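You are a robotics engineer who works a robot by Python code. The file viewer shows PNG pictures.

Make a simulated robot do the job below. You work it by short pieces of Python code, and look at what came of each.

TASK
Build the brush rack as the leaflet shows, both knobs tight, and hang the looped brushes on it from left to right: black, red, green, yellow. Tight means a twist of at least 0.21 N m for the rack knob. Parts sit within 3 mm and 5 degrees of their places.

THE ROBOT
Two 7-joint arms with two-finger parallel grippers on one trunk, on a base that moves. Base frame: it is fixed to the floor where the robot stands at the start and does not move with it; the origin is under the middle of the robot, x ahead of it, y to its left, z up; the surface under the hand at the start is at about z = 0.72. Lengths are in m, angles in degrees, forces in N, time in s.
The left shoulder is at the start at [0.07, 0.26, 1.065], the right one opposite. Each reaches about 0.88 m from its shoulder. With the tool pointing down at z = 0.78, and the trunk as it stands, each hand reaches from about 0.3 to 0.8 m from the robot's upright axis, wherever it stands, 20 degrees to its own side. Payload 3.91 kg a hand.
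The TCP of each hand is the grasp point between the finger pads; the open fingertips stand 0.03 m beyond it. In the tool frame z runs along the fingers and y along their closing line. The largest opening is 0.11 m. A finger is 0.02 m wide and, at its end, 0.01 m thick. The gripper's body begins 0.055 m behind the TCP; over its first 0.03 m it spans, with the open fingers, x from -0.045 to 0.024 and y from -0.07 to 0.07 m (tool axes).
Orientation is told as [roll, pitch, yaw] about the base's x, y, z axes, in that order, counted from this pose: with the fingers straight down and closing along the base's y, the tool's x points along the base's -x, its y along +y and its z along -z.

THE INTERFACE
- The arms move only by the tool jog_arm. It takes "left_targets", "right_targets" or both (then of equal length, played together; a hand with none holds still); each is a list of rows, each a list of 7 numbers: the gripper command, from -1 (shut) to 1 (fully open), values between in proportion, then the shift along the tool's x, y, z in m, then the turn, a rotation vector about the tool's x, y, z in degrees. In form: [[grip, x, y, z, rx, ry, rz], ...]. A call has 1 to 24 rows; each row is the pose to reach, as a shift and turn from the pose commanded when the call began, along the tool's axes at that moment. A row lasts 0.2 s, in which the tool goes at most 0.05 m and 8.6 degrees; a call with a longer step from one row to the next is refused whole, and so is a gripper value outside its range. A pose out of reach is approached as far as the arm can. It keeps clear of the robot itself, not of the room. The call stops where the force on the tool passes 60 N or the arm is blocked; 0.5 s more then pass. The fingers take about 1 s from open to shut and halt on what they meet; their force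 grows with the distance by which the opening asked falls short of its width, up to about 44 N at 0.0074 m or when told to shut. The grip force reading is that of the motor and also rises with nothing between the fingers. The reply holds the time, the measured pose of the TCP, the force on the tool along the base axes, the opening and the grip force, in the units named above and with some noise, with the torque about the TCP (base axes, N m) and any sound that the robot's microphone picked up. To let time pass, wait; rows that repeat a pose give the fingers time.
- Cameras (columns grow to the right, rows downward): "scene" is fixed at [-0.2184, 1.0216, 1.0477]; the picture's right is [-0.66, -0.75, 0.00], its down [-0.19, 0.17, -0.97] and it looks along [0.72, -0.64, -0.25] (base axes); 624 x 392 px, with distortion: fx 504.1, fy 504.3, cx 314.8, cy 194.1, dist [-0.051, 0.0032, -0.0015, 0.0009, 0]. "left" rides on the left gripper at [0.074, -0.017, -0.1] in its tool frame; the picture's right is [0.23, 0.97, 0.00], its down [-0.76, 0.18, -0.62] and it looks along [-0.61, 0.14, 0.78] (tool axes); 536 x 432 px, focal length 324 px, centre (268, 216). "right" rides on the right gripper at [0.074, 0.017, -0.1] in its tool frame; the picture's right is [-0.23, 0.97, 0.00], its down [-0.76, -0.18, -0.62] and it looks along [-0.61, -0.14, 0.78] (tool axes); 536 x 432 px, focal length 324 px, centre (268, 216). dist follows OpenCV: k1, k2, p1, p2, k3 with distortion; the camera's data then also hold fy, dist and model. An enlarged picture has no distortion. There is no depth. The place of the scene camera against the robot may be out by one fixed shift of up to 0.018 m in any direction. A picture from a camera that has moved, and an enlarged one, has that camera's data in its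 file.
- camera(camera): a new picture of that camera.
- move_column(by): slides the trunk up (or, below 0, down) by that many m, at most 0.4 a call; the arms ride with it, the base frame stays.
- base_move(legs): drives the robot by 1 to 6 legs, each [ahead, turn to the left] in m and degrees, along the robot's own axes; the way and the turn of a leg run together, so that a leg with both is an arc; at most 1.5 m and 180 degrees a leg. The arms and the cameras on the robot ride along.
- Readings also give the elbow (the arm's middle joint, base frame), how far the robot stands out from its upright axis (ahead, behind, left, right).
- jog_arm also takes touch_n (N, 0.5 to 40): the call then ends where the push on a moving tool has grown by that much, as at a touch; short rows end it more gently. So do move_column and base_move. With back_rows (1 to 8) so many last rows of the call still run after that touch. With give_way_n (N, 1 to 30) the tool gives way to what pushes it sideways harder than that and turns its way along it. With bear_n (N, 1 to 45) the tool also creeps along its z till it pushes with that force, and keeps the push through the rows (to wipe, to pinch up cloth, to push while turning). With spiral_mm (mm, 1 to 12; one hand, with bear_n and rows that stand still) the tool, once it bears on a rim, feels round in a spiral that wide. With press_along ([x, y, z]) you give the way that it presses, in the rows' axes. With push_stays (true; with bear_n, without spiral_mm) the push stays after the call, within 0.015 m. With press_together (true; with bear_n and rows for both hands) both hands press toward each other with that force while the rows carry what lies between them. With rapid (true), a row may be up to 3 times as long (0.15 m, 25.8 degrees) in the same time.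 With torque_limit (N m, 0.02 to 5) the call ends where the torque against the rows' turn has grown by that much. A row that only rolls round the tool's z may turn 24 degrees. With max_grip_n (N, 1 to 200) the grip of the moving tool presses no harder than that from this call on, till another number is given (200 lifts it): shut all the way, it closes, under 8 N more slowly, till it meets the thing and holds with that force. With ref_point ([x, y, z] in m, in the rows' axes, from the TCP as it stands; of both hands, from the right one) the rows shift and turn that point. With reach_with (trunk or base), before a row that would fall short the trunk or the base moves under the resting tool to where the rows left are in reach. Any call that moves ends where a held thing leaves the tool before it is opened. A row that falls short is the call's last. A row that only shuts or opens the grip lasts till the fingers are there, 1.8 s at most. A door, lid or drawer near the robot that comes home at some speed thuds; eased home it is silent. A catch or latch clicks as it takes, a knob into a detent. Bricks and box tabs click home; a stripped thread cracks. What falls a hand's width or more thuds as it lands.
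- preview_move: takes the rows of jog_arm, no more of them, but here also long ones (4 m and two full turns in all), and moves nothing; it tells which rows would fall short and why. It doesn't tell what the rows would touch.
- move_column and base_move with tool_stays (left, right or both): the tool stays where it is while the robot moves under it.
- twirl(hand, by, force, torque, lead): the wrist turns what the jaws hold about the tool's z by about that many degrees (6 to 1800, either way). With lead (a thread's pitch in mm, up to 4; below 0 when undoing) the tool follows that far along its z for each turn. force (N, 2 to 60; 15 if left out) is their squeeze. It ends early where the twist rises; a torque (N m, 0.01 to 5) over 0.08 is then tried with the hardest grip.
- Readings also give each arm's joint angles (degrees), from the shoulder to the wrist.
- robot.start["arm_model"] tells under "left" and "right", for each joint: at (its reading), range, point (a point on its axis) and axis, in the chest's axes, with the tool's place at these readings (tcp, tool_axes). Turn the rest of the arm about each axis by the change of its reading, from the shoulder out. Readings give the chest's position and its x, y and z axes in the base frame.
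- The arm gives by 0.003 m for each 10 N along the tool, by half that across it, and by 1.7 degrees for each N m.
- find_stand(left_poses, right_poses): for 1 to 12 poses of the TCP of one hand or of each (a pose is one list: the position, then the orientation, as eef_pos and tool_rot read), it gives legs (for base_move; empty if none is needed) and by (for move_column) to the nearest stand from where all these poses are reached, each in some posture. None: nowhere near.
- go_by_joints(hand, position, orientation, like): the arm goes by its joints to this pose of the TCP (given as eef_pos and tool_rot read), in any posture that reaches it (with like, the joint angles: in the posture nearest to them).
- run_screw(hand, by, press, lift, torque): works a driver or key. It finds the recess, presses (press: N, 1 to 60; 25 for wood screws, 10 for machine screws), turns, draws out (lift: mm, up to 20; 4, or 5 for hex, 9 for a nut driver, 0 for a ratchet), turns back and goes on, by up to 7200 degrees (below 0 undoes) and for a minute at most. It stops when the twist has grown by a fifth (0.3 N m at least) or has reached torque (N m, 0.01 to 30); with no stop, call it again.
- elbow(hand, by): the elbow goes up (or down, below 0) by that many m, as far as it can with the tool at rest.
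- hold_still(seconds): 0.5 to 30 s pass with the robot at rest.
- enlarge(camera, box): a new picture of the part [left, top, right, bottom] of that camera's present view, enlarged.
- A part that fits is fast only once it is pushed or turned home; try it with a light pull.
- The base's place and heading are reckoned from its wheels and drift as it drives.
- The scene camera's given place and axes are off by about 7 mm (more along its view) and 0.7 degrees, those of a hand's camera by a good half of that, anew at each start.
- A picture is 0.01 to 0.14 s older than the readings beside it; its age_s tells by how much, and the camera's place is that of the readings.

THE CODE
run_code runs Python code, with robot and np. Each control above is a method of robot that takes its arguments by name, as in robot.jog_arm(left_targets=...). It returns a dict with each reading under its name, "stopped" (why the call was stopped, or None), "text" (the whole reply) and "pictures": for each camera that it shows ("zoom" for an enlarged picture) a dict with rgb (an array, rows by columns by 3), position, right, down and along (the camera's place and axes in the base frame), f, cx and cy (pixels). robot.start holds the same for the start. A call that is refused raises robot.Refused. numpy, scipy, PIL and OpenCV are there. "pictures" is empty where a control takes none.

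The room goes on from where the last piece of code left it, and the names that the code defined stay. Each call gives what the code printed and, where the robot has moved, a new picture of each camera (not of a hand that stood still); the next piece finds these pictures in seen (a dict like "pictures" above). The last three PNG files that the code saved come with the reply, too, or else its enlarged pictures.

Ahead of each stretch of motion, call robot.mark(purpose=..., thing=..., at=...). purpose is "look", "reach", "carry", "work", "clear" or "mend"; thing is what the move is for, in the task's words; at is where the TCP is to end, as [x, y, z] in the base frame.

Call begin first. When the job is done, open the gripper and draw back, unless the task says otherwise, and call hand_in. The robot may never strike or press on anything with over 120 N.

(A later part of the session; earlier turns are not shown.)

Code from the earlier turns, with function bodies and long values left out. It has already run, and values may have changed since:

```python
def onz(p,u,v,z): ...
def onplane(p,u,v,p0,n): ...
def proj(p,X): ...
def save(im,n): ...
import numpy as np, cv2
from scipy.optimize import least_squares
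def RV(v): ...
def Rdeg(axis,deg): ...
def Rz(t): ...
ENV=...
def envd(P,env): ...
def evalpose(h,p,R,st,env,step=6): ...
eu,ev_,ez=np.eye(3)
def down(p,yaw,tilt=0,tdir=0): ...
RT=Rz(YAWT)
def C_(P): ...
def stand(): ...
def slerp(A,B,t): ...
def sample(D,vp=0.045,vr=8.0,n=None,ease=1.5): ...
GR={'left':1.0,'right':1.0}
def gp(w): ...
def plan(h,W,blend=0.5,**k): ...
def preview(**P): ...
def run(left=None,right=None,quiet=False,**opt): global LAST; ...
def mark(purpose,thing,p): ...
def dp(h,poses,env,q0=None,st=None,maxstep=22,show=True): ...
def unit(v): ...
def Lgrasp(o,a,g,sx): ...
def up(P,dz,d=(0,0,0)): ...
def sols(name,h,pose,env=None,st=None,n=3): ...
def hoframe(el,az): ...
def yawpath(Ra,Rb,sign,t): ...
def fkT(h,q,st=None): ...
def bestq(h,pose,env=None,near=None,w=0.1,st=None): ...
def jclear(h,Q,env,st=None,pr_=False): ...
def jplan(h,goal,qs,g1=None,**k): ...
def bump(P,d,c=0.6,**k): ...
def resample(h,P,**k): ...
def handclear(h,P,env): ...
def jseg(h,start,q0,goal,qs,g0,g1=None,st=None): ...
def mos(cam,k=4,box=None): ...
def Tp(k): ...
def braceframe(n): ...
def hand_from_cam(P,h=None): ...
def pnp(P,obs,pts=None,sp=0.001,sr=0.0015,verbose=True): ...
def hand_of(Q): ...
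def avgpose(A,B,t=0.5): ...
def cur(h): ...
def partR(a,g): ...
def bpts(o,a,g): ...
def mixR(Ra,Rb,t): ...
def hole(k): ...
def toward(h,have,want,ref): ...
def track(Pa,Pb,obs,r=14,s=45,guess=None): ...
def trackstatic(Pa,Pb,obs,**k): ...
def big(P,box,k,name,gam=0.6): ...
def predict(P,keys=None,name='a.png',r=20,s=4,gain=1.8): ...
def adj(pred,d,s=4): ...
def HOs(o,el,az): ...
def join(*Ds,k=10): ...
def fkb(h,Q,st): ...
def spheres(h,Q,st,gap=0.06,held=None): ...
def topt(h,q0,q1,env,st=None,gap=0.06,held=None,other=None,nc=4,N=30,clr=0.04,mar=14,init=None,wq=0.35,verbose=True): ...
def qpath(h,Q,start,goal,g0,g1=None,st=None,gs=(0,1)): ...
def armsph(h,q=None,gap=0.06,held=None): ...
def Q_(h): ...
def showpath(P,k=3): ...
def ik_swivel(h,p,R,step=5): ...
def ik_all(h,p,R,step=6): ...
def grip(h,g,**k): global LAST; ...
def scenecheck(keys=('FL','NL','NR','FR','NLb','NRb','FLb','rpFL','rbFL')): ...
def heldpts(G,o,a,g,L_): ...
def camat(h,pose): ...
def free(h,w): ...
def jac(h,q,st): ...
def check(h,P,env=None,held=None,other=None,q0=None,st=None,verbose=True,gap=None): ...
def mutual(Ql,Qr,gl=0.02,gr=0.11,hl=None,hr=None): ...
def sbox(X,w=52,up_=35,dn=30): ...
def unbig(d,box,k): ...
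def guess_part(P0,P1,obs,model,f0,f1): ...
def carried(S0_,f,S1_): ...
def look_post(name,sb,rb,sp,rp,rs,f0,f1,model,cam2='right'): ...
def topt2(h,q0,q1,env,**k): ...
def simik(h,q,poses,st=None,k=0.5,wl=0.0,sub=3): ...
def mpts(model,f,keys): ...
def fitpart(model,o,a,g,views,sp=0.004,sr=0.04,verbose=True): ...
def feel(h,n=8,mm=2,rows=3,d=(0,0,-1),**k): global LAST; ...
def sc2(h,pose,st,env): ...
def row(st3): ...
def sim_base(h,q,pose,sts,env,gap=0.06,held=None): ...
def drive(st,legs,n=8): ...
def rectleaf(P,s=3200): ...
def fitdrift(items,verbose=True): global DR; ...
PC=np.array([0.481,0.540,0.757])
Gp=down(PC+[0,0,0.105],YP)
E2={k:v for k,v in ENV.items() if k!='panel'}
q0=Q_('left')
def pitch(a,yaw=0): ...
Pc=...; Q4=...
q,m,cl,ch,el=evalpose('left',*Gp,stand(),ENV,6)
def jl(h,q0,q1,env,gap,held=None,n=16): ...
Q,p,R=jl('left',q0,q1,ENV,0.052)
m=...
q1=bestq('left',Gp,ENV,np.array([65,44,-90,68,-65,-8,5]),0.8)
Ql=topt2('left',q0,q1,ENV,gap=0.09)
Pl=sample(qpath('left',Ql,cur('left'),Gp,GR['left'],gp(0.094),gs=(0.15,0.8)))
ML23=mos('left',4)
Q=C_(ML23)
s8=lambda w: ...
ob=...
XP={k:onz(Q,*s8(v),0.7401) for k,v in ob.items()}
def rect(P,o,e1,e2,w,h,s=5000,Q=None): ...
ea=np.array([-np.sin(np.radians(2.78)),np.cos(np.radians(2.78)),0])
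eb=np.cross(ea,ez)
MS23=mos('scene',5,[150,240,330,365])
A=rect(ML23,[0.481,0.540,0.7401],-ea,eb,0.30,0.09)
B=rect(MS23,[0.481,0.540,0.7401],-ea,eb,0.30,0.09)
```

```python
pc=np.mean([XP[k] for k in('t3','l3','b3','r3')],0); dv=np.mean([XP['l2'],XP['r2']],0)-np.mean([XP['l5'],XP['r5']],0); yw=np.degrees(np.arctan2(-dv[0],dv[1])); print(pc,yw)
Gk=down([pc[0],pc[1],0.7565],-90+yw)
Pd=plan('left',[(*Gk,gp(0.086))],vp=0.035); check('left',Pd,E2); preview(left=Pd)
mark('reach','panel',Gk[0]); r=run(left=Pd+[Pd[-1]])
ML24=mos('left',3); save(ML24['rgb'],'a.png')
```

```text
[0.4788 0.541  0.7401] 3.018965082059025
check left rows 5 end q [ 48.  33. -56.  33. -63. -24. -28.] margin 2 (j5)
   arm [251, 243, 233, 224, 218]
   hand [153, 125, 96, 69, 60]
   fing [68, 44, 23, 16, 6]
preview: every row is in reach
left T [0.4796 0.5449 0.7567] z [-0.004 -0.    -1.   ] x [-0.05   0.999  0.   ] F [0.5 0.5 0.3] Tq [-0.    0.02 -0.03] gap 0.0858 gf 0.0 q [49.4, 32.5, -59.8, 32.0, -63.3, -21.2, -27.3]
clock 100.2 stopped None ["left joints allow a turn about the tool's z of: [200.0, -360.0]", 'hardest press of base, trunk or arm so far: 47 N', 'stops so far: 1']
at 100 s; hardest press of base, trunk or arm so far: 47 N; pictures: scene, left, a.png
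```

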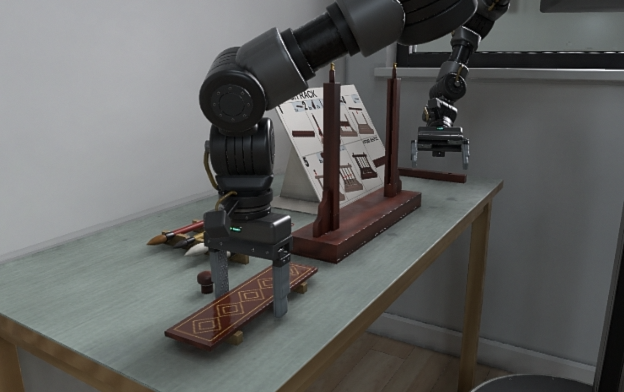

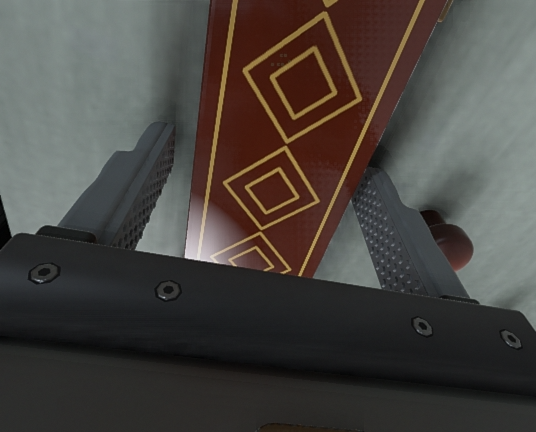

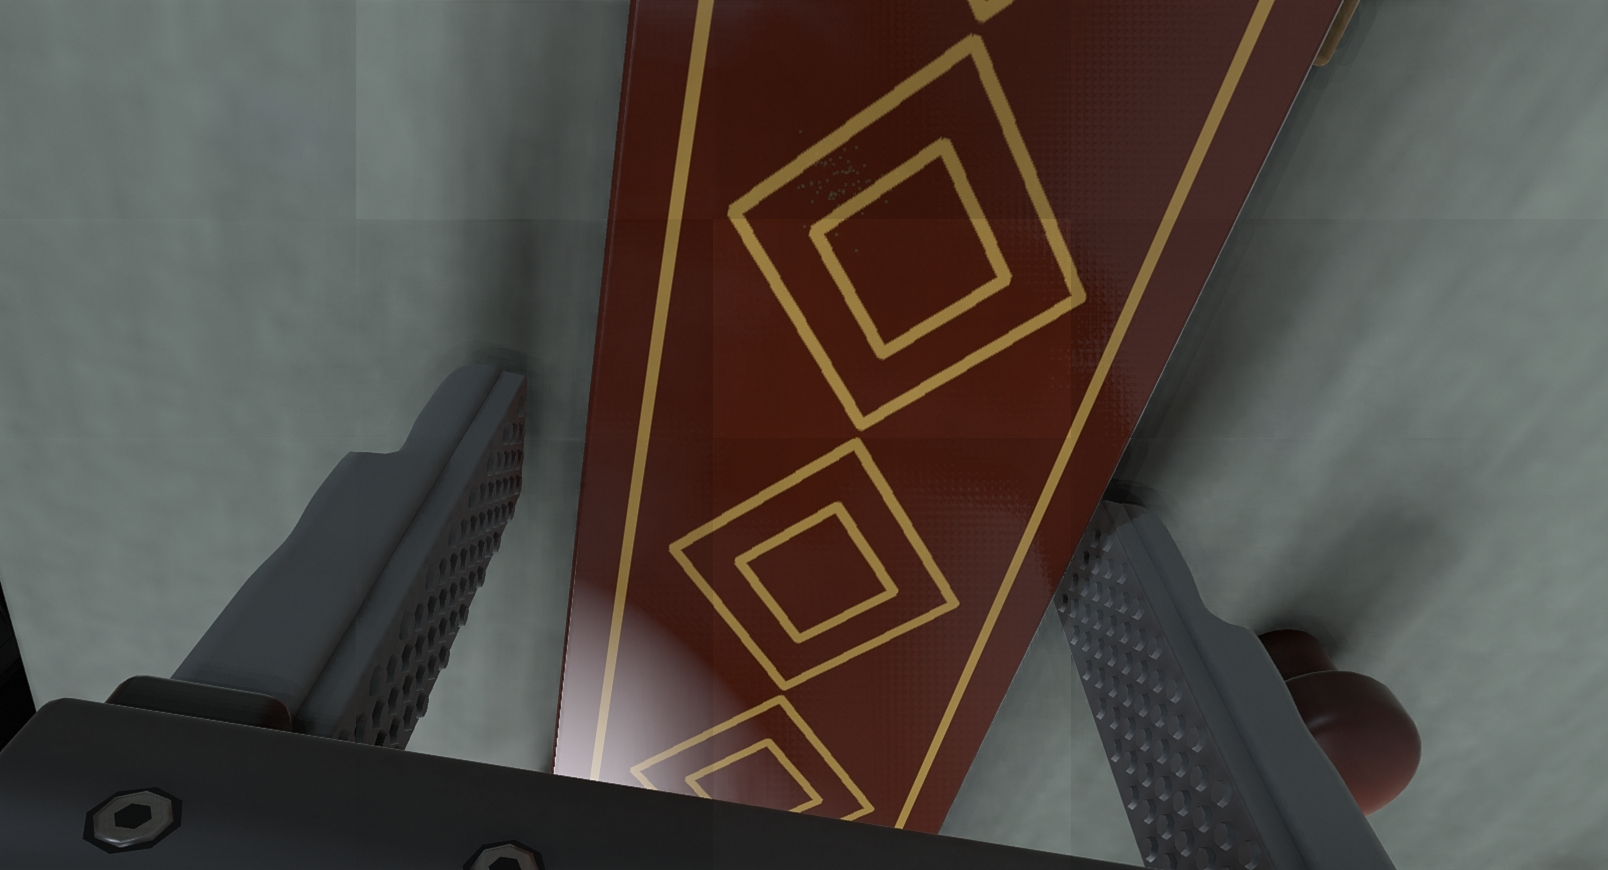

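```python
PS=5000; PW,PH=0.28,0.085
def ptemplate():
    k=4; I=np.zeros((int(PH*PS)*k,int(PW*PS)*k),np.uint8); px=lambda x,y:(int(round(((PW/2-x)*PS*k+(k-1)/2)*16)),int(round(((PH/2-y)*PS*k+(k-1)/2)*16)))
    def poly(L): cv2.polylines(I,[np.array([px(*p) for p in L],np.int32)],True,255,int(0.0015*PS*k),cv2.LINE_AA,4)
    for i in range(-2,3):
        for a,b in((0.0219,0.0209),(0.0120,0.0114)): poly([(i*0.0463+a,0),(i*0.0463,b),(i*0.0463-a,0),(i*0.0463,-b)])
    poly([(0.119,0.0274),(-0.119,0.0274),(-0.119,-0.0274),(0.119,-0.0274)])
    return cv2.resize(I,None,fx=1/k,fy=1/k,interpolation=cv2.INTER_AREA).astype(np.float32)
PTM=ptemplate()
PKEY=[(i*0.0463+x,y) for i in range(-2,3) for x,y in((0,0.0209),(0,-0.0209),(0.012,0),(-0.012,0),(0,0.0114),(0,-0.0114))]+[((i+.5)*0.0463,0) for i in range(-2,2)]+[(x,y) for x in(0.119,-0.119) for y in(0.0274,-0.0274)]
def pobs(P,f,Q=None,s=22,r=22,thr=0.7,blur=0):
    """f=(o,a,b): centre of the patterned face, a to the left end, b to the top edge"""
    Q=Q or C_(P); o,a,b=f; I=rect(P,o,-a,b,PW+1e-9,PH+1e-9,PS,Q).astype(np.float32); G=I[...,1]-I[...,2]+0.3*I[...,1]; Tm=cv2.GaussianBlur(PTM,(0,0),blur) if blur else PTM; M_=[];W_=[]
    for x,y in PKEY:
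        c=(float((PW/2-x)*PS),float((PH/2-y)*PS)); T=cv2.getRectSubPix(Tm,(2*r+1,2*r+1),c); J=cv2.getRectSubPix(G,(2*(r+s)+1,2*(r+s)+1),c)
        m=cv2.matchTemplate(J,T,cv2.TM_CCOEFF_NORMED); j,i=np.unravel_index(m.argmax(),m.shape)
        if m.max()<thr or not(0<i<2*s and 0<j<2*s): continue
        di=0.5*(m[j,i-1]-m[j,i+1])/(m[j,i-1]-2*m[j,i]+m[j,i+1]); dj=0.5*(m[j-1,i]-m[j+1,i])/(m[j-1,i]-2*m[j,i]+m[j+1,i])
        M_.append((x,y)); W_.append(proj(Q,o+a*(x-(i+di-s)/PS)+b*(y-(j+dj-s)/PS)))
    return np.array(M_),np.array(W_)
def pfit(items,f,sp=0.01,sr=0.1):
    o,a,b=f
    def fr(x): R=RV(x[3:]); return o+x[:3],R@a,R@b
    def res(x):
        oo,aa,bb=fr(x); return np.concatenate([(proj(Q,oo+M_[:,:1]*aa+M_[:,1:]*bb)-W_).ravel()/0.6 for Q,M_,W_ in items]+[x[:3]/sp,x[3:]/sr])
    s=least_squares(res,np.zeros(6),x_scale=0.001,loss='soft_l1',f_scale=1.5); e=res(s.x)[:-6]*0.6
    g=fr(s.x); print('n',len(e)//2,'rms %.2f'%np.sqrt((e**2).mean()),'o',g[0].round(4),'a',g[1].round(4),'b',g[2].round(4),'sd',(np.sqrt(np.diag(np.linalg.inv(s.jac.T@s.jac)))*1000).round(2)); return g
def ppose(P,f,Q=None,**k):
    Q=Q or C_(P)
    for it in range(2): M_,W_=pobs(P,f,Q,**k); f=pfit([(Q,M_,W_)],f)
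    return f,M_,W_
ea=np.array([-np.sin(np.radians(yw)),np.cos(np.radians(yw)),0]); f0=(pc,ea,np.cross(ea,ez))
f23,m23,w23=ppose(ML23,f0); f24,m24,w24=ppose(ML24,f0); fs,ms,ws=ppose(MS23,(np.array([0.481,0.54,0.7401]),f0[1],f0[2]),blur=2,thr=0.6)
p,R=ML24['hand']; print('panel in tool',(R.T@(f24[0]-p)*1000).round(1),(R.T@f24[1]).round(4),(R.T@f24[2]).round(4))
```

```text
n 29 rms 4.43 o [0.4786 0.5413 0.741 ] a [-0.052   0.9986  0.0024] b [ 0.9986  0.052  -0.0025] sd [0.03 0.06 0.22 1.81 3.42 0.46]
n 29 rms 4.46 o [0.4786 0.5413 0.741 ] a [-0.052   0.9986  0.0024] b [ 0.9986  0.052  -0.0025] sd [0.03 0.06 0.22 1.81 3.41 0.45]
n 19 rms 0.33 o [0.4816 0.5409 0.741 ] a [-0.0518  0.9986  0.0071] b [0.9987 0.0518 0.0032] sd [0.03 0.06 0.12 1.87 2.97 0.64]
n 19 rms 0.33 o [0.4816 0.5409 0.741 ] a [-0.0518  0.9986  0.0072] b [0.9987 0.0518 0.0041] sd [0.03 0.06 0.12 1.87 2.95 0.64]
n 38 rms 0.19 o [0.4807 0.5407 0.7407] a [-0.0509  0.9987  0.001 ] b [0.9987 0.0509 0.    ] sd [0.55 0.67 0.42 0.93 1.91 1.06]
n 38 rms 0.20 o [0.4807 0.5407 0.7407] a [-0.0508  0.9987  0.001 ] b [0.9987 0.0508 0.0001] sd [0.55 0.67 0.42 0.93 1.91 1.06]
panel in tool [-4.1  1.9 15.7] [ 1.     -0.0023 -0.007 ] [ 0.0022  1.     -0.0082]
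at 100 s; hardest press of base, trunk or arm so far: 47 N; pictures: none, as the robot has not moved
```

```python
r=grip('left',-1); ML25=mos('left',3); f25,_,_=ppose(ML25,f24); p,R=ML25['hand']; print('panel in tool',(R.T@(f25[0]-p)*1000).round(1),(R.T@f25[1]).round(4),(R.T@f25[2]).round(4))
ENV.pop('panel'); ENV['blocks']=([0.481,0.54,0.726],[0.045,0.09,0.007],None)
```

```text
left T [0.4799 0.545  0.7564] z [-0.004  0.001 -1.   ] x [-0.05   0.999  0.001] F [-0.9 -0.7  0.4] Tq [-0.05 -0.03  0.03] gap 0.0691 gf 43.9 q [49.4, 32.4, -59.8, 31.8, -63.2, -21.1, -27.4]
clock 101.3 stopped None ["left joints allow a turn about the tool's z of: [200.0, -360.0]", 'hardest press of base, trunk or arm so far: 47 N', 'stops so far: 1']
n 19 rms 0.34 o [0.4801 0.5406 0.7406] a [-0.052   0.9986  0.0066] b [0.9986 0.052  0.0038] sd [0.03 0.06 0.12 1.89 3.06 0.63]
n 19 rms 0.33 o [0.4801 0.5406 0.7406] a [-0.052   0.9986  0.0068] b [0.9986 0.052  0.0039] sd [0.03 0.06 0.12 1.89 3.05 0.63]
panel in tool [-4.4  0.1 15.8] [ 1.     -0.0024 -0.0055] [ 0.0024  1.     -0.008 ]
at 101 s; hardest press of base, trunk or arm so far: 47 N; pictures: scene, left, 1011_zoom.png, 1012_zoom.png, 1013_zoom.png
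```

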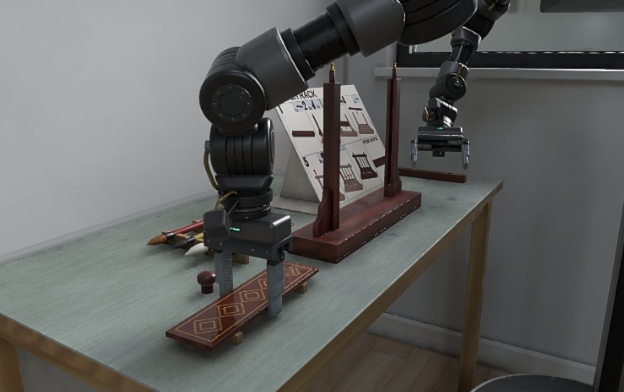

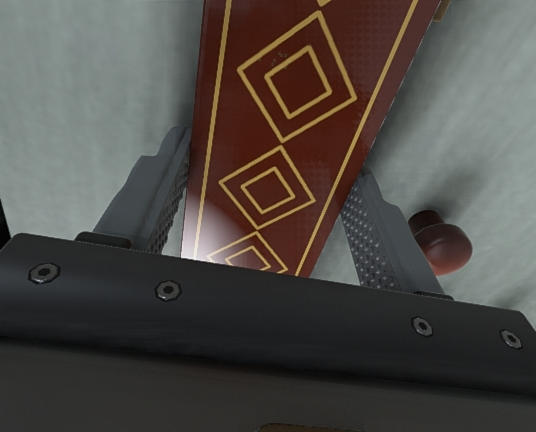

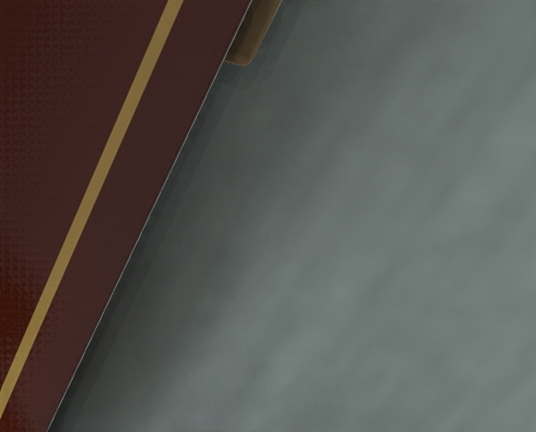

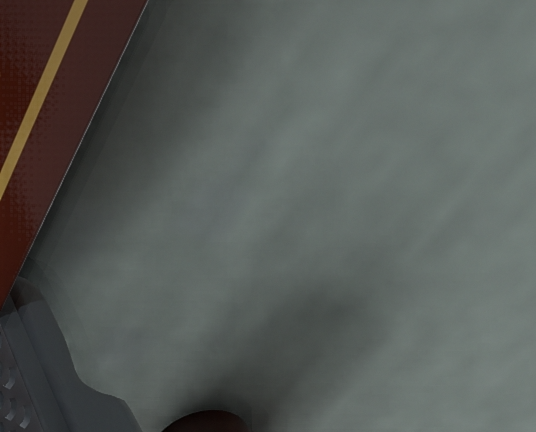

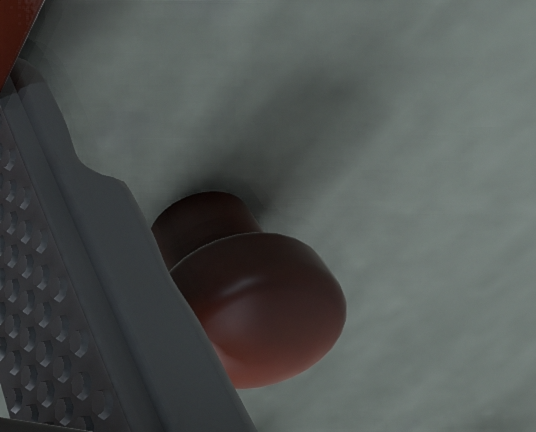

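```python
HPN=np.array([[x-0.0044,y,0.0193,0.006] for x in np.linspace(-0.123,0.123,21) for y in(-0.030,0.030)])
pin=(R.T@(f25[0]-p),R.T@f25[1],R.T@f25[2])
def handfor(pin,o,a,b):
    Rp=np.c_[a,b,np.cross(a,b)]; Rt=np.c_[pin[1],pin[2],np.cross(pin[1],pin[2])]; R=Rp@Rt.T; return np.array(o)-R@pin[0],R
hl,hr=hole('lp'),hole('rp'); VBp=(hl-hr)/np.linalg.norm(hl-hr); mid=(hl+hr)/2; UBp=np.cross(VBp,ez); print(hl,hr,VBp)
Gt=handfor(pin,mid-UBp*0.0035+[0,0,1.089-mid[2]],VBp,ez); print(Gt[0])
Gk=cur('left')
W=[(*up(Gk,0.075),-1),(np.array([0.415,0.47,0.88]),pitch(45),-1),(np.array([0.425,0.26,0.985]),pitch(3),-1),(np.array([0.448,0.145,1.10]),Gt[1],-1),(Gt[0]+[0,0,0.004],Gt[1],-1),(*Gt,-1)]
Pc=plan('left',W,blend=[0.5,0.5,0.5,(0.4,0.6),(0.3,0.9)],vp=0.04,vr=7); Q4,_,_=check('left',Pc,held=HPN,gap=0.069); print(Q4[::3].round().astype(int).tolist()); showpath(Pc); preview(left=Pc)
```

```text
[0.508  0.271  0.7536] [0.5078 0.0008 0.7536] [0.0009 1.     0.    ]
[0.4887 0.1404 1.0891]
Traceback (most recent call last):
  File "code134", line 9, in <module>
    Pc=plan('left',W,blend=[0.5,0.5,0.5,(0.4,0.6),(0.3,0.9)],vp=0.04,vr=7); Q4,_,_=check('left',Pc,held=HPN,gap=0.069); print(Q4[::3].round().astype(int).tolist()); showpath(Pc); preview(left=Pc)
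  File "code26", line 51, in plan
    return sample(dense(W,blend),**k)
                  ~~~~~^^^^^^^^^
  File "code26", line 27, in dense
    bl=blend if np.ndim(blend) else [blend]*(len(W)-2)
                ~~~~~~~^^^^^^^
ValueError: setting an array element with a sequence. The requested array has an inhomogeneous shape after 1 dimensions. The detected shape was (5,) + inhomogeneous part.
at 101 s; hardest press of base, trunk or arm so far: 47 N; pictures: none, as the robot has not moved
```

```python
W=[(*up(Gk,0.075),-1),(np.array([0.415,0.47,0.88]),pitch(45),-1),(np.array([0.425,0.26,0.985]),pitch(3),-1),(np.array([0.448,0.145,1.105]),Gt[1],-1),(*Gt,-1)]
Pc=plan('left',W,blend=[(.6,.5),(.5,.5),(.5,.5),(0.3,0.7)],vp=0.04,vr=7); Q4,_,_=check('left',Pc,held=HPN,gap=0.069); print(Q4[::3].round().astype(int).tolist()); showpath(Pc,2); preview(left=Pc)
```

```text
check left rows 20 end q [  -3.    9.  -53.  133.   43.  -28. -110.] margin 5 (j4)
   arm [224, 240, 247, 250, 257, 267, 277, 286, 293, 296, 296, 290, 287, 288, 285, 283, 282, 281, 256, 245]
   hand [72, 109, 145, 157, 163, 164, 163, 159, 150, 141, 129, 118, 114, 116, 118, 121, 127, 134, 115, 103]
   fing [3, 39, 61, 71, 77, 83, 90, 99, 110, 113, 93, 63, 40, 32, 34, 51, 71, 93, 107, 109]
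   held [11, 47, 70, 61, 54, 50, 53, 56, 43, 38, 41, 41, 42, 41, 39, 38, 32, 25, 11, 6]
[[50, 34, -59, 36, -66, -23, -25], [37, 53, -50, 82, -63, -27, -5], [17, 64, -47, 106, -29, -30, -12], [-1, 62, -47, 118, 12, -31, -38], [-9, 45, -48, 126, 37, -22, -69], [-10, 28, -51, 133, 42, -19, -93], [-5, 10, -53, 135, 44, -28, -112]]
[0.48  0.545 0.77 ] z [-0.  0. -1.] x [-0.05  1.    0.  ] -1.0
[0.469 0.532 0.832] z [ 0.13  0.   -0.99] x [-0.04  1.   -0.  ] -1.0
[0.449 0.509 0.855] z [ 0.37  0.01 -0.93] x [-0.03  1.   -0.  ] -1.0
[0.432 0.48  0.872] z [ 0.58  0.   -0.81] x [-0.01  1.   -0.  ] -1.0
[0.422 0.437 0.896] z [ 0.76  0.   -0.65] x [-0.  1. -0.] -1.0
[0.42  0.379 0.926] z [ 0.89  0.   -0.45] x [-0.  1. -0.] -1.0
[0.423 0.309 0.963] z [ 0.97 -0.   -0.24] x [0. 1. 0.] -1.0
[0.43  0.244 1.007] z [ 1.   -0.   -0.08] x [0. 1. 0.] -1.0
[0.44  0.187 1.061] z [ 1.   -0.   -0.02] x [0. 1. 0.] -1.0
[0.476 0.142 1.094] z [ 1.   -0.01 -0.01] x [0.01 1.   0.  ] -1.0
[0.489 0.14  1.089] z [ 1.   -0.01 -0.01] x [0.01 1.   0.  ] -1.0
preview: every row is in reach
at 101 s; hardest press of base, trunk or arm so far: 47 N; pictures: scene
```

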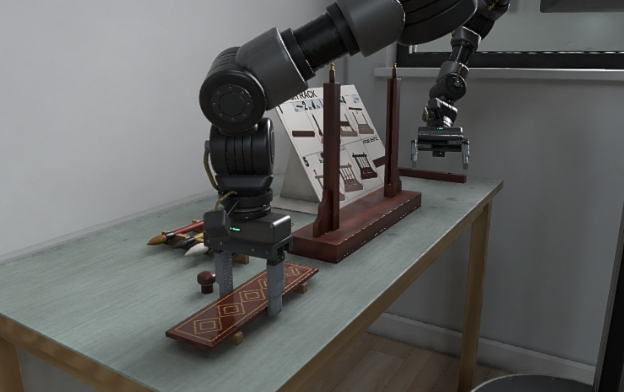

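```python
bxL=sbox(RT.T@RT@np.array([hl[0],hl[1],1.03]),40,30,30); bxR=sbox([hr[0],hr[1],1.03],40,30,30); print(bxL,bxR)
MST0=mos('scene',6,[300,30,420,110])
mark('carry','panel',Gt[0]); r=run(left=Pc+[Pc[-1]])
ML26=mos('left',3); MST1=mos('scene',6,[300,10,420,110]); save(ML26['rgb'],'a.png'); big(MST1,[0,0,720,600],2,'b.png')
```

```text
[292, 42, 372, 102] [354, 40, 434, 100]
left T [0.4877 0.1371 1.0869] z [ 1.    -0.002 -0.006] x [0.002 1.    0.003] F [-0.5 -0.6 -1.3] Tq [ 0.06  0.03 -0.03] gap 0.0691 gf 44.1 q [-3.8, 8.6, -52.3, 131.9, 42.6, -27.2, -110.0]
clock 105.8 stopped None ["left joints allow a turn about the tool's z of: [60.0, -280.0]", 'hardest press of base, trunk or arm so far: 47 N', 'stops so far: 1']
at 106 s; hardest press of base, trunk or arm so far: 47 N; pictures: scene, left, a.png, b.png
```

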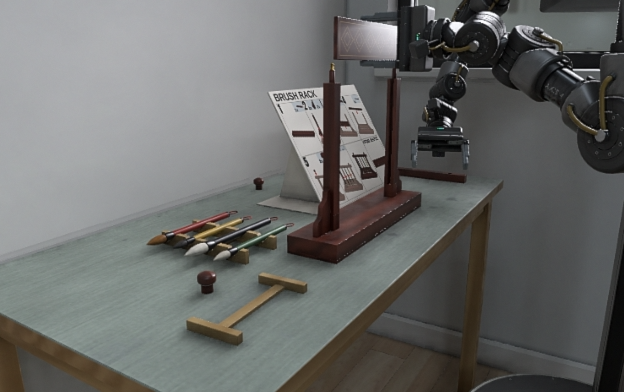

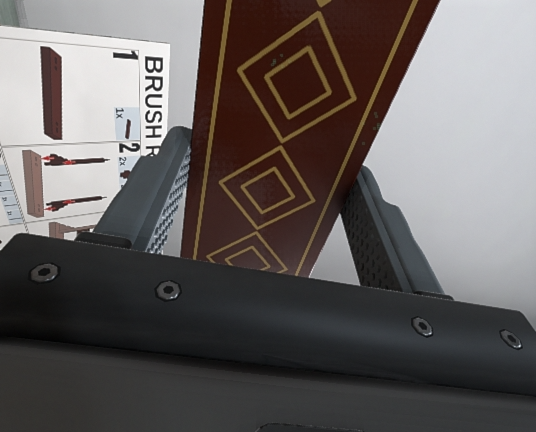

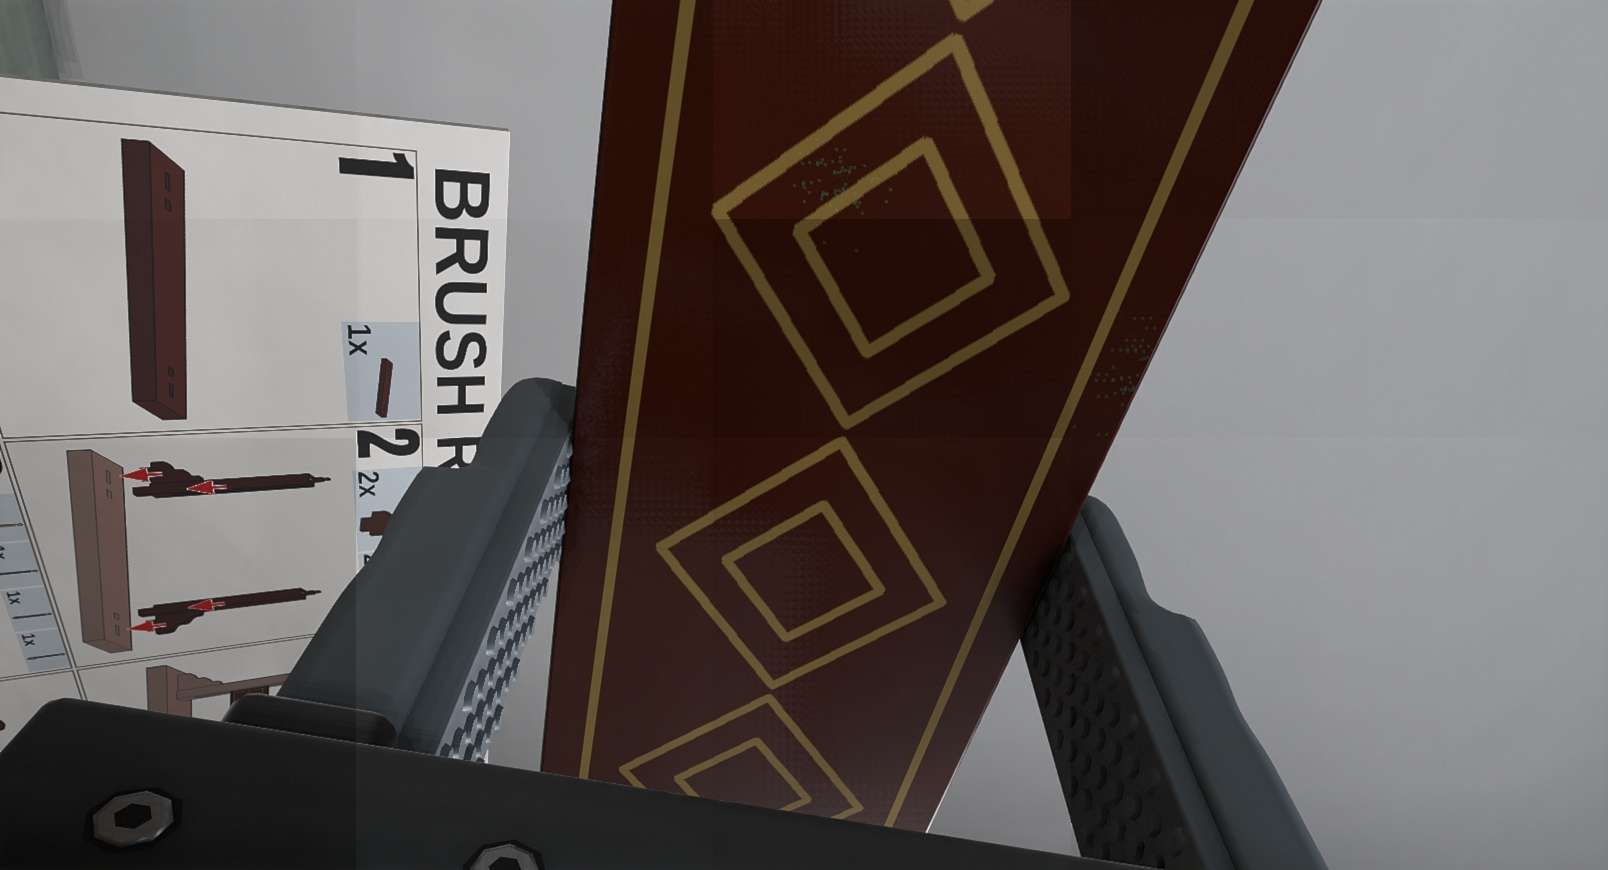

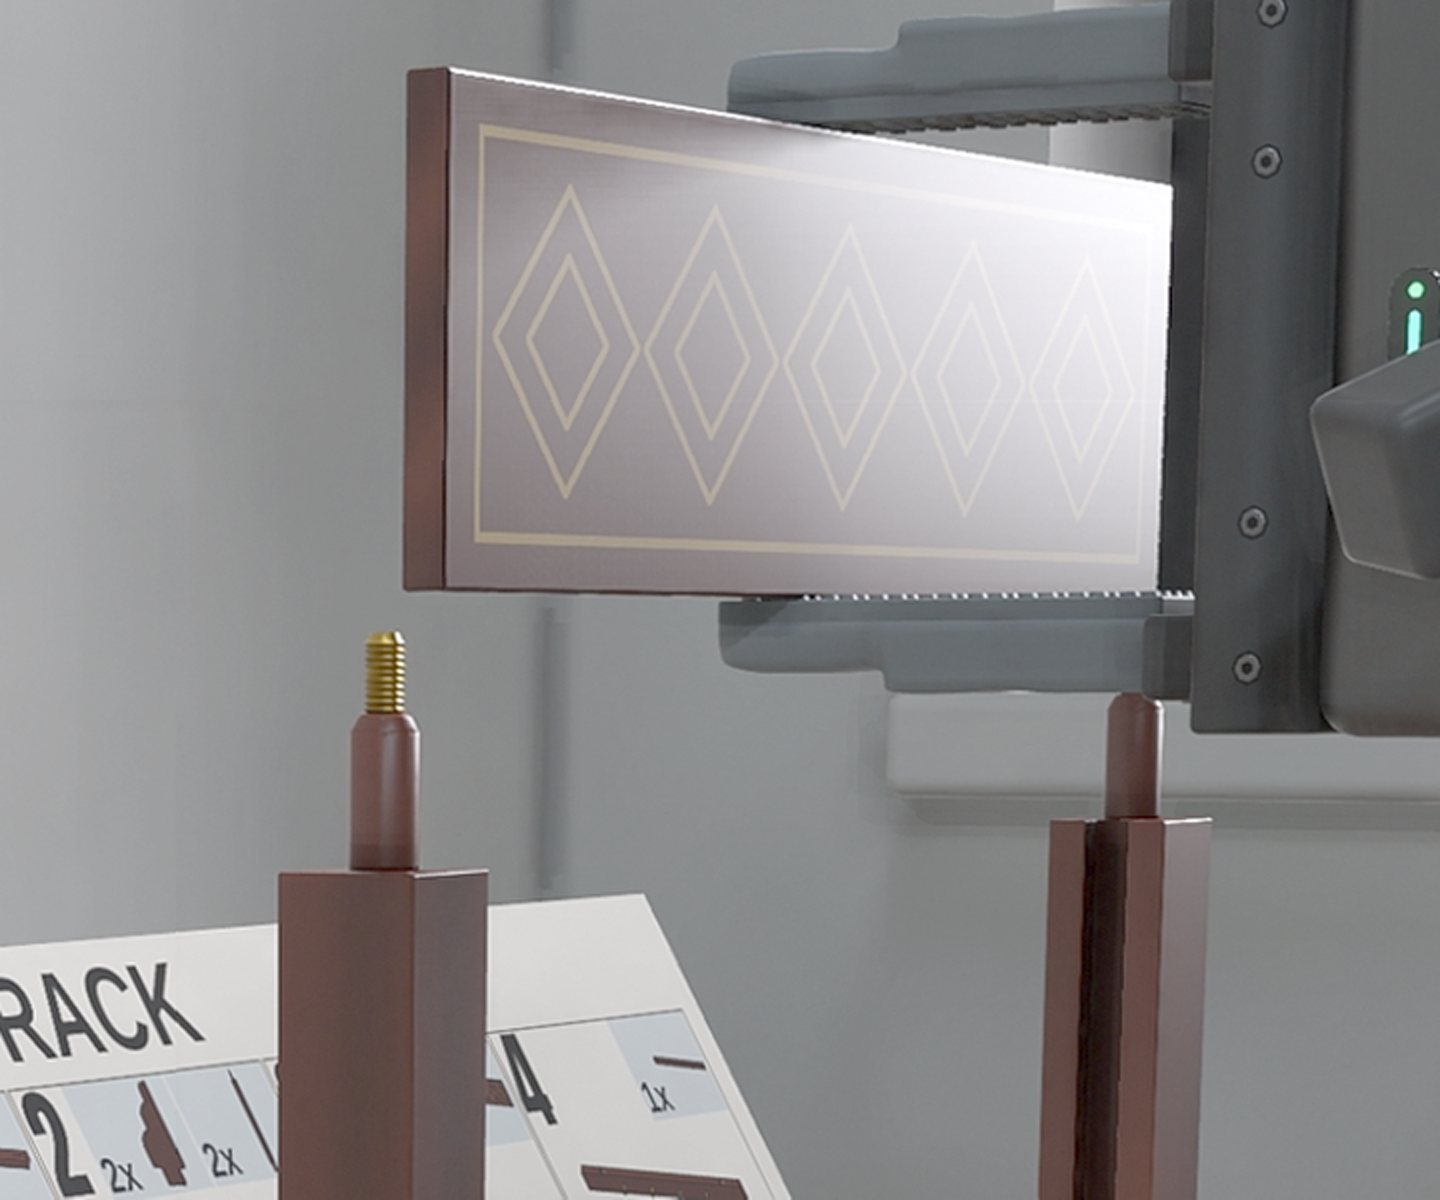

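```python
Qs=C_(MST1); ub=lambda w:((w[0]+.5)/2-.5,(w[1]+.5)/2-.5)
def onv(Q,w,v): return onplane(Q,*w,[0,v,0],ev_)
hw=0.0109
for nm,w,du,dv,c in(('L far',(279,872),hw,hw,hl),('L near',(415,873),-hw,hw,hl),('L near in',(487,870),-hw,-hw,hl),('L dowel',(385,790),0,0,hl),('L stud',(385,631),0,0,hl),('R far',(1052,821),hw,hw,hr),('R g1',(1086,821),0.0041,hw,hr),('R g2',(1126,821),-0.0041,hw,hr),('R near',(1164,820),-hw,hw,hr),('R out',(1212,819),-hw,-hw,hr),('R dowel',(1134,760),0,0,hr)):
    X=onv(Qs,ub(w),c[1]+dv); print(nm,'u off %.2f'%((X[0]-du-c[0])*1000),'z %.4f'%X[2])
p,R=cur('left'); fk=(p+R@pin[0],R@pin[1],R@pin[2]); print('kin',[x.round(4) for x in fk])
f26,_,_=ppose(ML26,fk); p,R=ML26['hand']; print('panel in tool',(R.T@(f26[0]-p)*1000).round(1),(R.T@f26[1]).round(4),(R.T@f26[2]).round(4))
fs,ms,ws=ppose(MST1,fk,blur=3,thr=0.5)
for nm,w,dv in(('Lb back',(403,589),.128),('Lb front',(443,587),.128),('Lt front',(448,68),.128),('Lt back',(408,70),.128),('Rb front',(1157,590),-.128),('Rt front',(1172,186),-.128)):
    X=onv(Qs,ub(w),fk[0][1]+dv); print(nm,X.round(4))
```

```text
L far u off -0.06 z 1.0134
L near u off -0.05 z 1.0137
L near in u off 0.43 z 1.0133
L dowel u off 0.02 z 1.0245
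L stud u off 0.19 z 1.0461
R far u off -0.34 z 1.0133
R g1 u off -0.00 z 1.0134
R g2 u off 0.64 z 1.0135
R near u off 0.31 z 1.0138
R out u off 0.10 z 1.0134
R dowel u off -0.03 z 1.0237
kin [array([0.5035, 0.1327, 1.0869]), array([-0.0034,  1.    ,  0.0005]), array([-0.0023, -0.0005,  1.    ])]
n 19 rms 0.34 o [0.5034 0.1321 1.0863] a [-0.0009  1.      0.004 ] b [ 0.0004 -0.004   1.    ] sd [0.11 0.06 0.03 0.65 2.93 1.82]
n 19 rms 0.33 o [0.5034 0.1321 1.0863] a [-0.0008  1.      0.0041] b [-0.0002 -0.0041  1.    ] sd [0.11 0.06 0.03 0.64 2.93 1.83]
panel in tool [-5.  -0.5 15.7] [ 1.      0.0011 -0.0029] [-0.0011  1.     -0.006 ]
n 37 rms 0.27 o [0.5022 0.136  1.0857] a [0.0032 1.     0.0035] b [-0.0009 -0.0035  1.    ] sd [0.92 1.94 0.09 0.49 2.32 1.16]
n 37 rms 0.25 o [0.5026 0.1351 1.0857] a [0.0036 1.     0.0036] b [-0.001  -0.0035  1.    ] sd [0.9  1.9  0.09 0.48 2.32 1.14]
Lb back [0.5112 0.2607 1.0518]
Lb front [0.5048 0.2607 1.052 ]
Lt front [0.5047 0.2607 1.1209]
Lt back [0.511  0.2607 1.1209]
Rb front [0.503  0.0047 1.0528]
Rt front [0.5031 0.0047 1.12  ]
at 106 s; hardest press of base, trunk or arm so far: 47 N; pictures: none, as the robot has not moved
```

```python
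p,R=cur('left'); R1=Rz(0.004)@Rdeg(eu,-0.15)@R
G1=(p+[0.0003,0.0013,-0.0343],R1)
P1=plan('left',[(p+[0.0003,0.0013,-0.010],R1,-1),(*G1,-1)],vp=0.012)
mark('carry','panel',[0.4887,0.1404,0.8186]); r=run(left=P1,touch_n=4)
MST2=mos('scene',6,[300,10,420,110]); big(MST2,[0,0,720,600],2,'b.png')
p,R=cur('left'); fk=(p+R@pin[0],R@pin[1],R@pin[2]); print('kin',[x.round(4) for x in fk]); fs,ms,ws=ppose(MST2,fk,blur=3,thr=0.5)
```

```text
left T [0.4878 0.1389 1.0534] z [ 1.    -0.002 -0.006] x [0.002 1.    0.003] F [ 0.1  0.5 -0.8] Tq [-0.   -0.01 -0.01] gap 0.0691 gf 43.7 q [-4.9, 11.3, -52.6, 127.0, 41.0, -21.6, -104.0]
clock 107.7 stopped None ["left joints allow a turn about the tool's z of: [70.0, -270.0]", 'hardest press of base, trunk or arm so far: 47 N', 'stops so far: 1']
kin [array([0.5035, 0.1345, 1.0533]), array([-0.003 ,  1.    ,  0.0002]), array([-0.0016, -0.0002,  1.    ])]
n 36 rms 0.21 o [0.5017 0.1367 1.0538] a [0.0043 1.     0.0029] b [ 0.0005 -0.0029  1.    ] sd [0.91 1.93 0.04 0.48 2.42 1.17]
n 38 rms 0.19 o [0.5024 0.1352 1.0538] a [0.0051 1.     0.0029] b [ 0.0004 -0.0029  1.    ] sd [0.85 1.78 0.04 0.44 2.24 1.07]
at 108 s; hardest press of base, trunk or arm so far: 47 N; pictures: scene, left, b.png
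```

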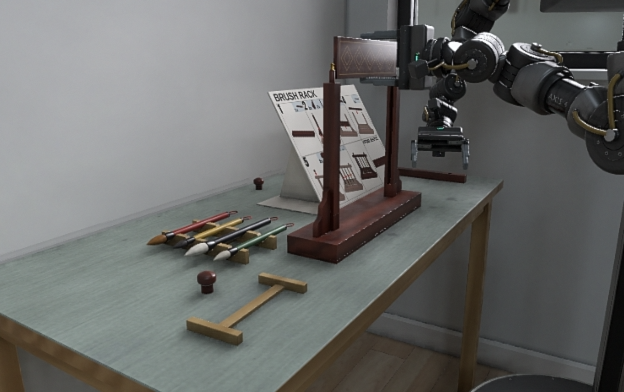

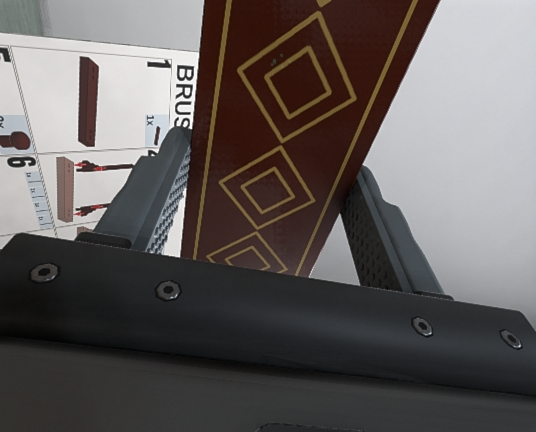

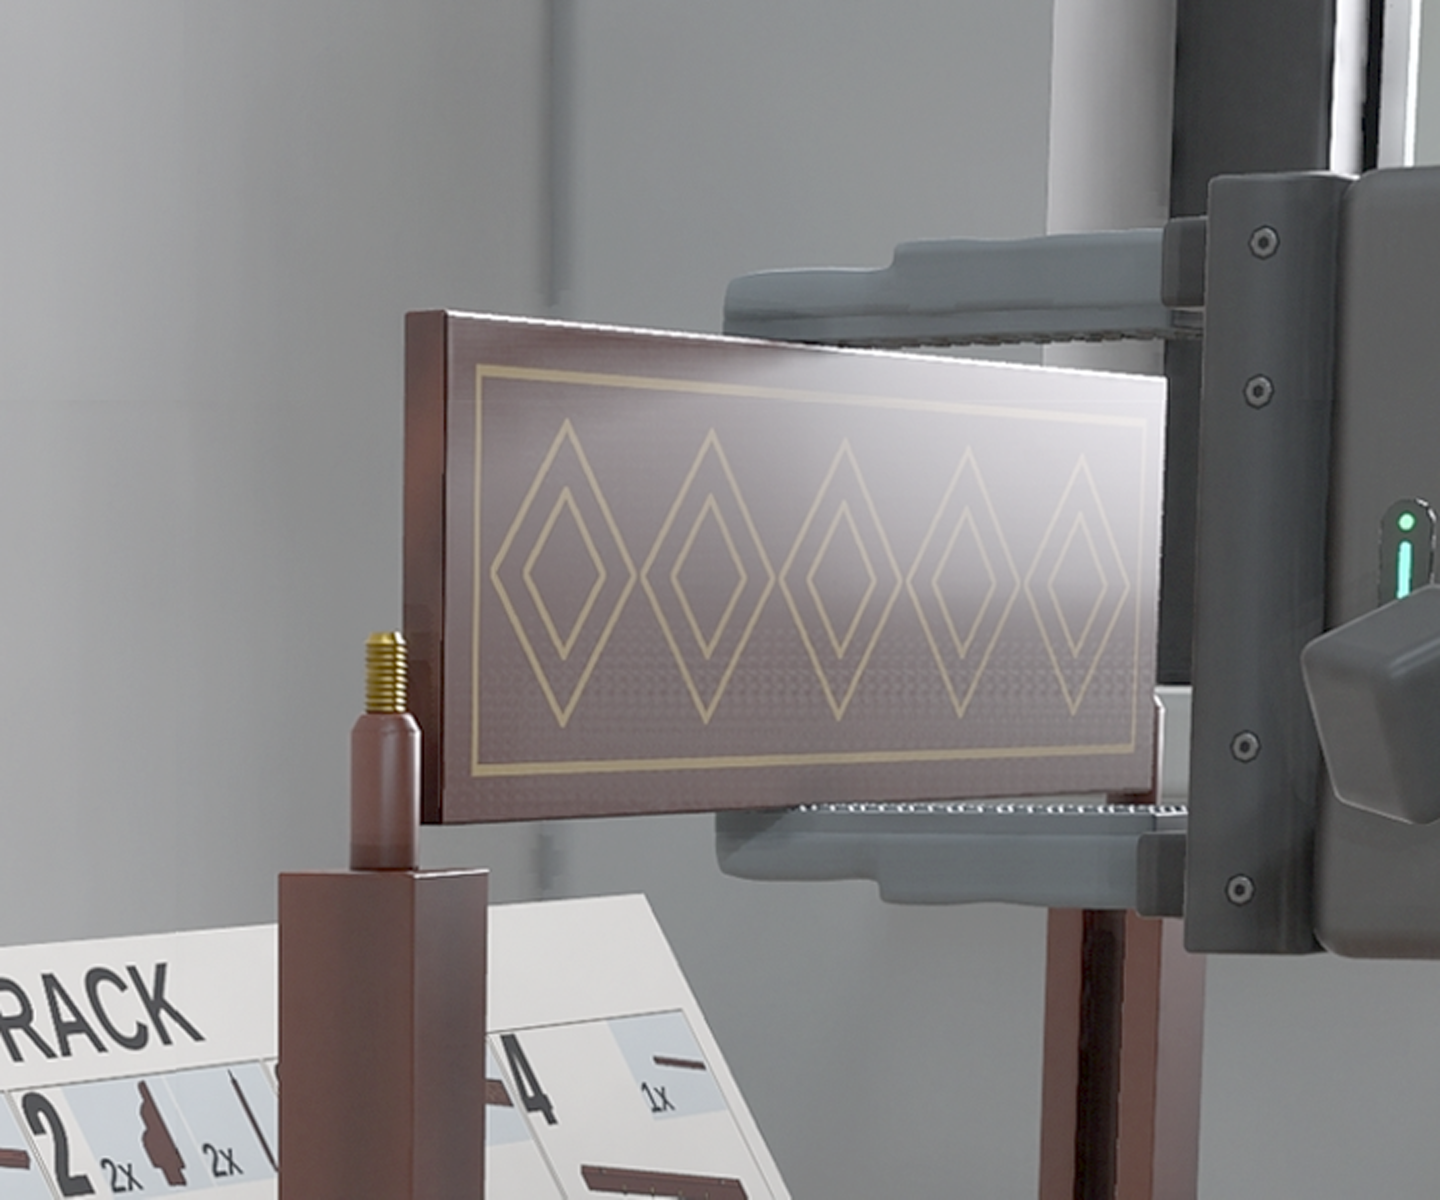

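```python
def edgex(P,x,y0,y1,w=6,sg=0):
    g=cv2.cvtColor(P['rgb'],cv2.COLOR_RGB2GRAY).astype(float)[y0:y1].mean(0); d=np.gradient(g); i0=int(round(x)); s=d[i0-w:i0+w+1]; s=np.abs(s) if sg==0 else s*sg; i=s.argmax(); i=min(max(i,1),len(s)-2)
    return i0-w+i+0.5*(s[i-1]-s[i+1])/(s[i-1]-2*s[i]+s[i+1])
for nm,x,y0,y1 in(('Lpost far',139,450,470),('Lpost in',243,445,455),('Rpost far',522,480,500),('R g1',541,480,500),('R g2',561,480,500),('Rpost out',602,490,510)):
    print(nm,[round(edgex(P,x,y0,y1),2) for P in(MST1,MST2)])
for nm,x,y0,y1,dv in(('L back',201,290,310,.128),('L front',221,385,405,.128),('L front',222,290,310,.128),('R front',580,290,310,-.128),('R front',582,200,220,-.128)):
    xx=edgex(MST2,x,y0,y1,3); print(nm,round(xx,1),[onv(Qs,(xx,(y0+y1-1)/2),v+dv)[[0,2]].round(4) for v in(0.134,0.136)])
save(np.hstack([cv2.resize(P['rgb'][330:520,500:620],None,fx=5,fy=5,interpolation=cv2.INTER_CUBIC) for P in(MST1,MST2)]),'a.png')
```

```text
Lpost far [np.float64(138.53), np.float64(138.54)]
Lpost in [np.float64(243.35), np.float64(243.34)]
Rpost far [np.float64(521.97), np.float64(522.16)]
R g1 [np.float64(539.43), np.float64(539.83)]
R g2 [np.float64(561.07), np.float64(561.24)]
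Rpost out [np.float64(601.84), np.float64(602.03)]
L back 200.8 [array([0.5106, 1.0504]), array([0.5094, 1.0503])]
L front 221.3 [array([0.5037, 1.0244]), array([0.5026, 1.0245])]
L front 222.4 [array([0.5036, 1.0503]), array([0.5025, 1.0503])]
R front 578.9 [array([0.5022, 1.0512]), array([0.5014, 1.0512])]
R front 582.1 [array([0.5022, 1.0814]), array([0.5014, 1.0813])]
at 108 s; hardest press of base, trunk or arm so far: 47 N; pictures: a.png
```

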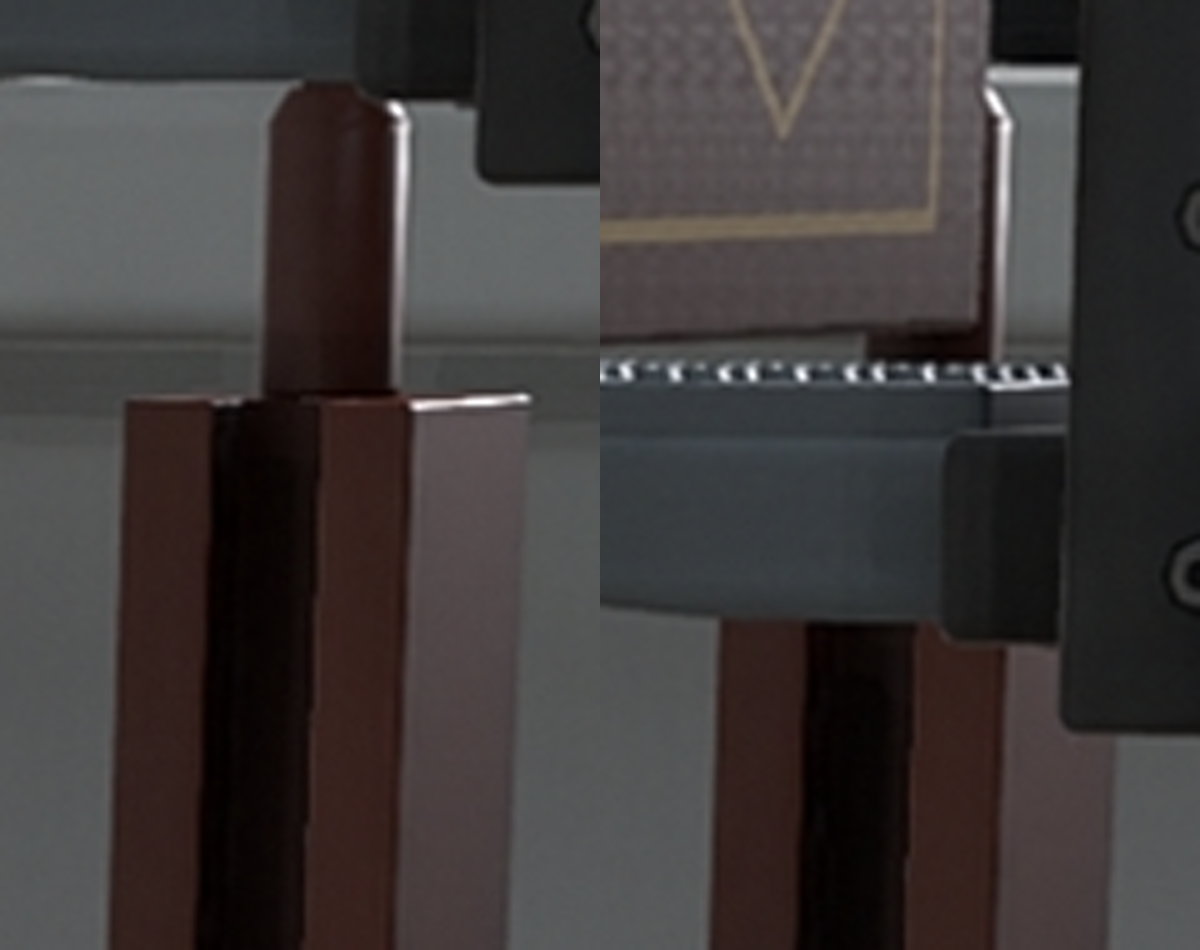

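```python
def nudge(h,d,rot=(0,0,0),ref=None,n=2,**k):
    p,R=cur(h); dR=RV(np.array(rot,float)); c=p if ref is None else np.array(ref); G=(c+dR@(p-c)+np.array(d),dR@R,GR[h])
    return run(**{h:[slerp((p,R,GR[h]),G,t) for t in np.linspace(0,1,n+1)[1:]]},**k)
def pmeas(v):
    global MST
    MST=mos('scene',6,[300,10,420,110]); p,R=cur('left'); fk=(p+R@pin[0],R@pin[1],R@pin[2]); print('kin',fk[0].round(4),fk[1].round(4))
    print('posts',[round(edgex(MST,x,y0,y1)-edgex(MST1,x,y0,y1),2) for x,y0,y1 in((139,560,590),(520,560,590),(600,560,590))])
    yl=int(proj(Qs,fk[0]+[0,.128,0.015])[1]); yr=int(proj(Qs,fk[0]+[0,-.128,0.015])[1])
    for nm,y,dv,du in(('L back',yl,.128,0.007),('L front',yl,.128,0),('R front',yr,-.128,0)):
        x=proj(Qs,fk[0]+[du-0.0005,dv,0.015])[0]; xx=edgex(MST,x,y-10,y+11,8); print(nm,round(x,1),round(xx,1),'centre off mm %.2f'%((onv(Qs,(xx,y),v+dv)[0]-du+0.0035-(hl if dv>0 else hr)[0])*1000))
    big(MST,[0,0,720,600],2,'b.png')
nudge('left',[0.0015,0.0019,-0.003],(0,0,0.006),touch_n=4); pmeas(0.1359)
```

```text
left T [0.4878 0.1398 1.0514] z [ 1.     0.005 -0.006] x [-0.005  1.     0.003] F [-0.6  0.3 -0.2] Tq [0.01 0.01 0.03] gap 0.0691 gf 43.9 q [-5.1, 11.2, -52.4, 126.5, 41.2, -21.1, -104.0]
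clock 108.4 stopped None ["left joints allow a turn about the tool's z of: [70.0, -270.0]", 'hardest press of base, trunk or arm so far: 47 N', 'stops so far: 1']
kin [0.5035 0.1355 1.0514] [-0.0105  0.9999  0.0009]
posts [np.float64(-0.0), np.float64(0.01), np.float64(0.0)]
L back 200.2 197.8 centre off mm -0.93
L front 222.2 219.6 centre off mm -0.87
R front 576.6 575.4 centre off mm -0.94
at 108 s; hardest press of base, trunk or arm so far: 47 N; pictures: scene, b.png
```

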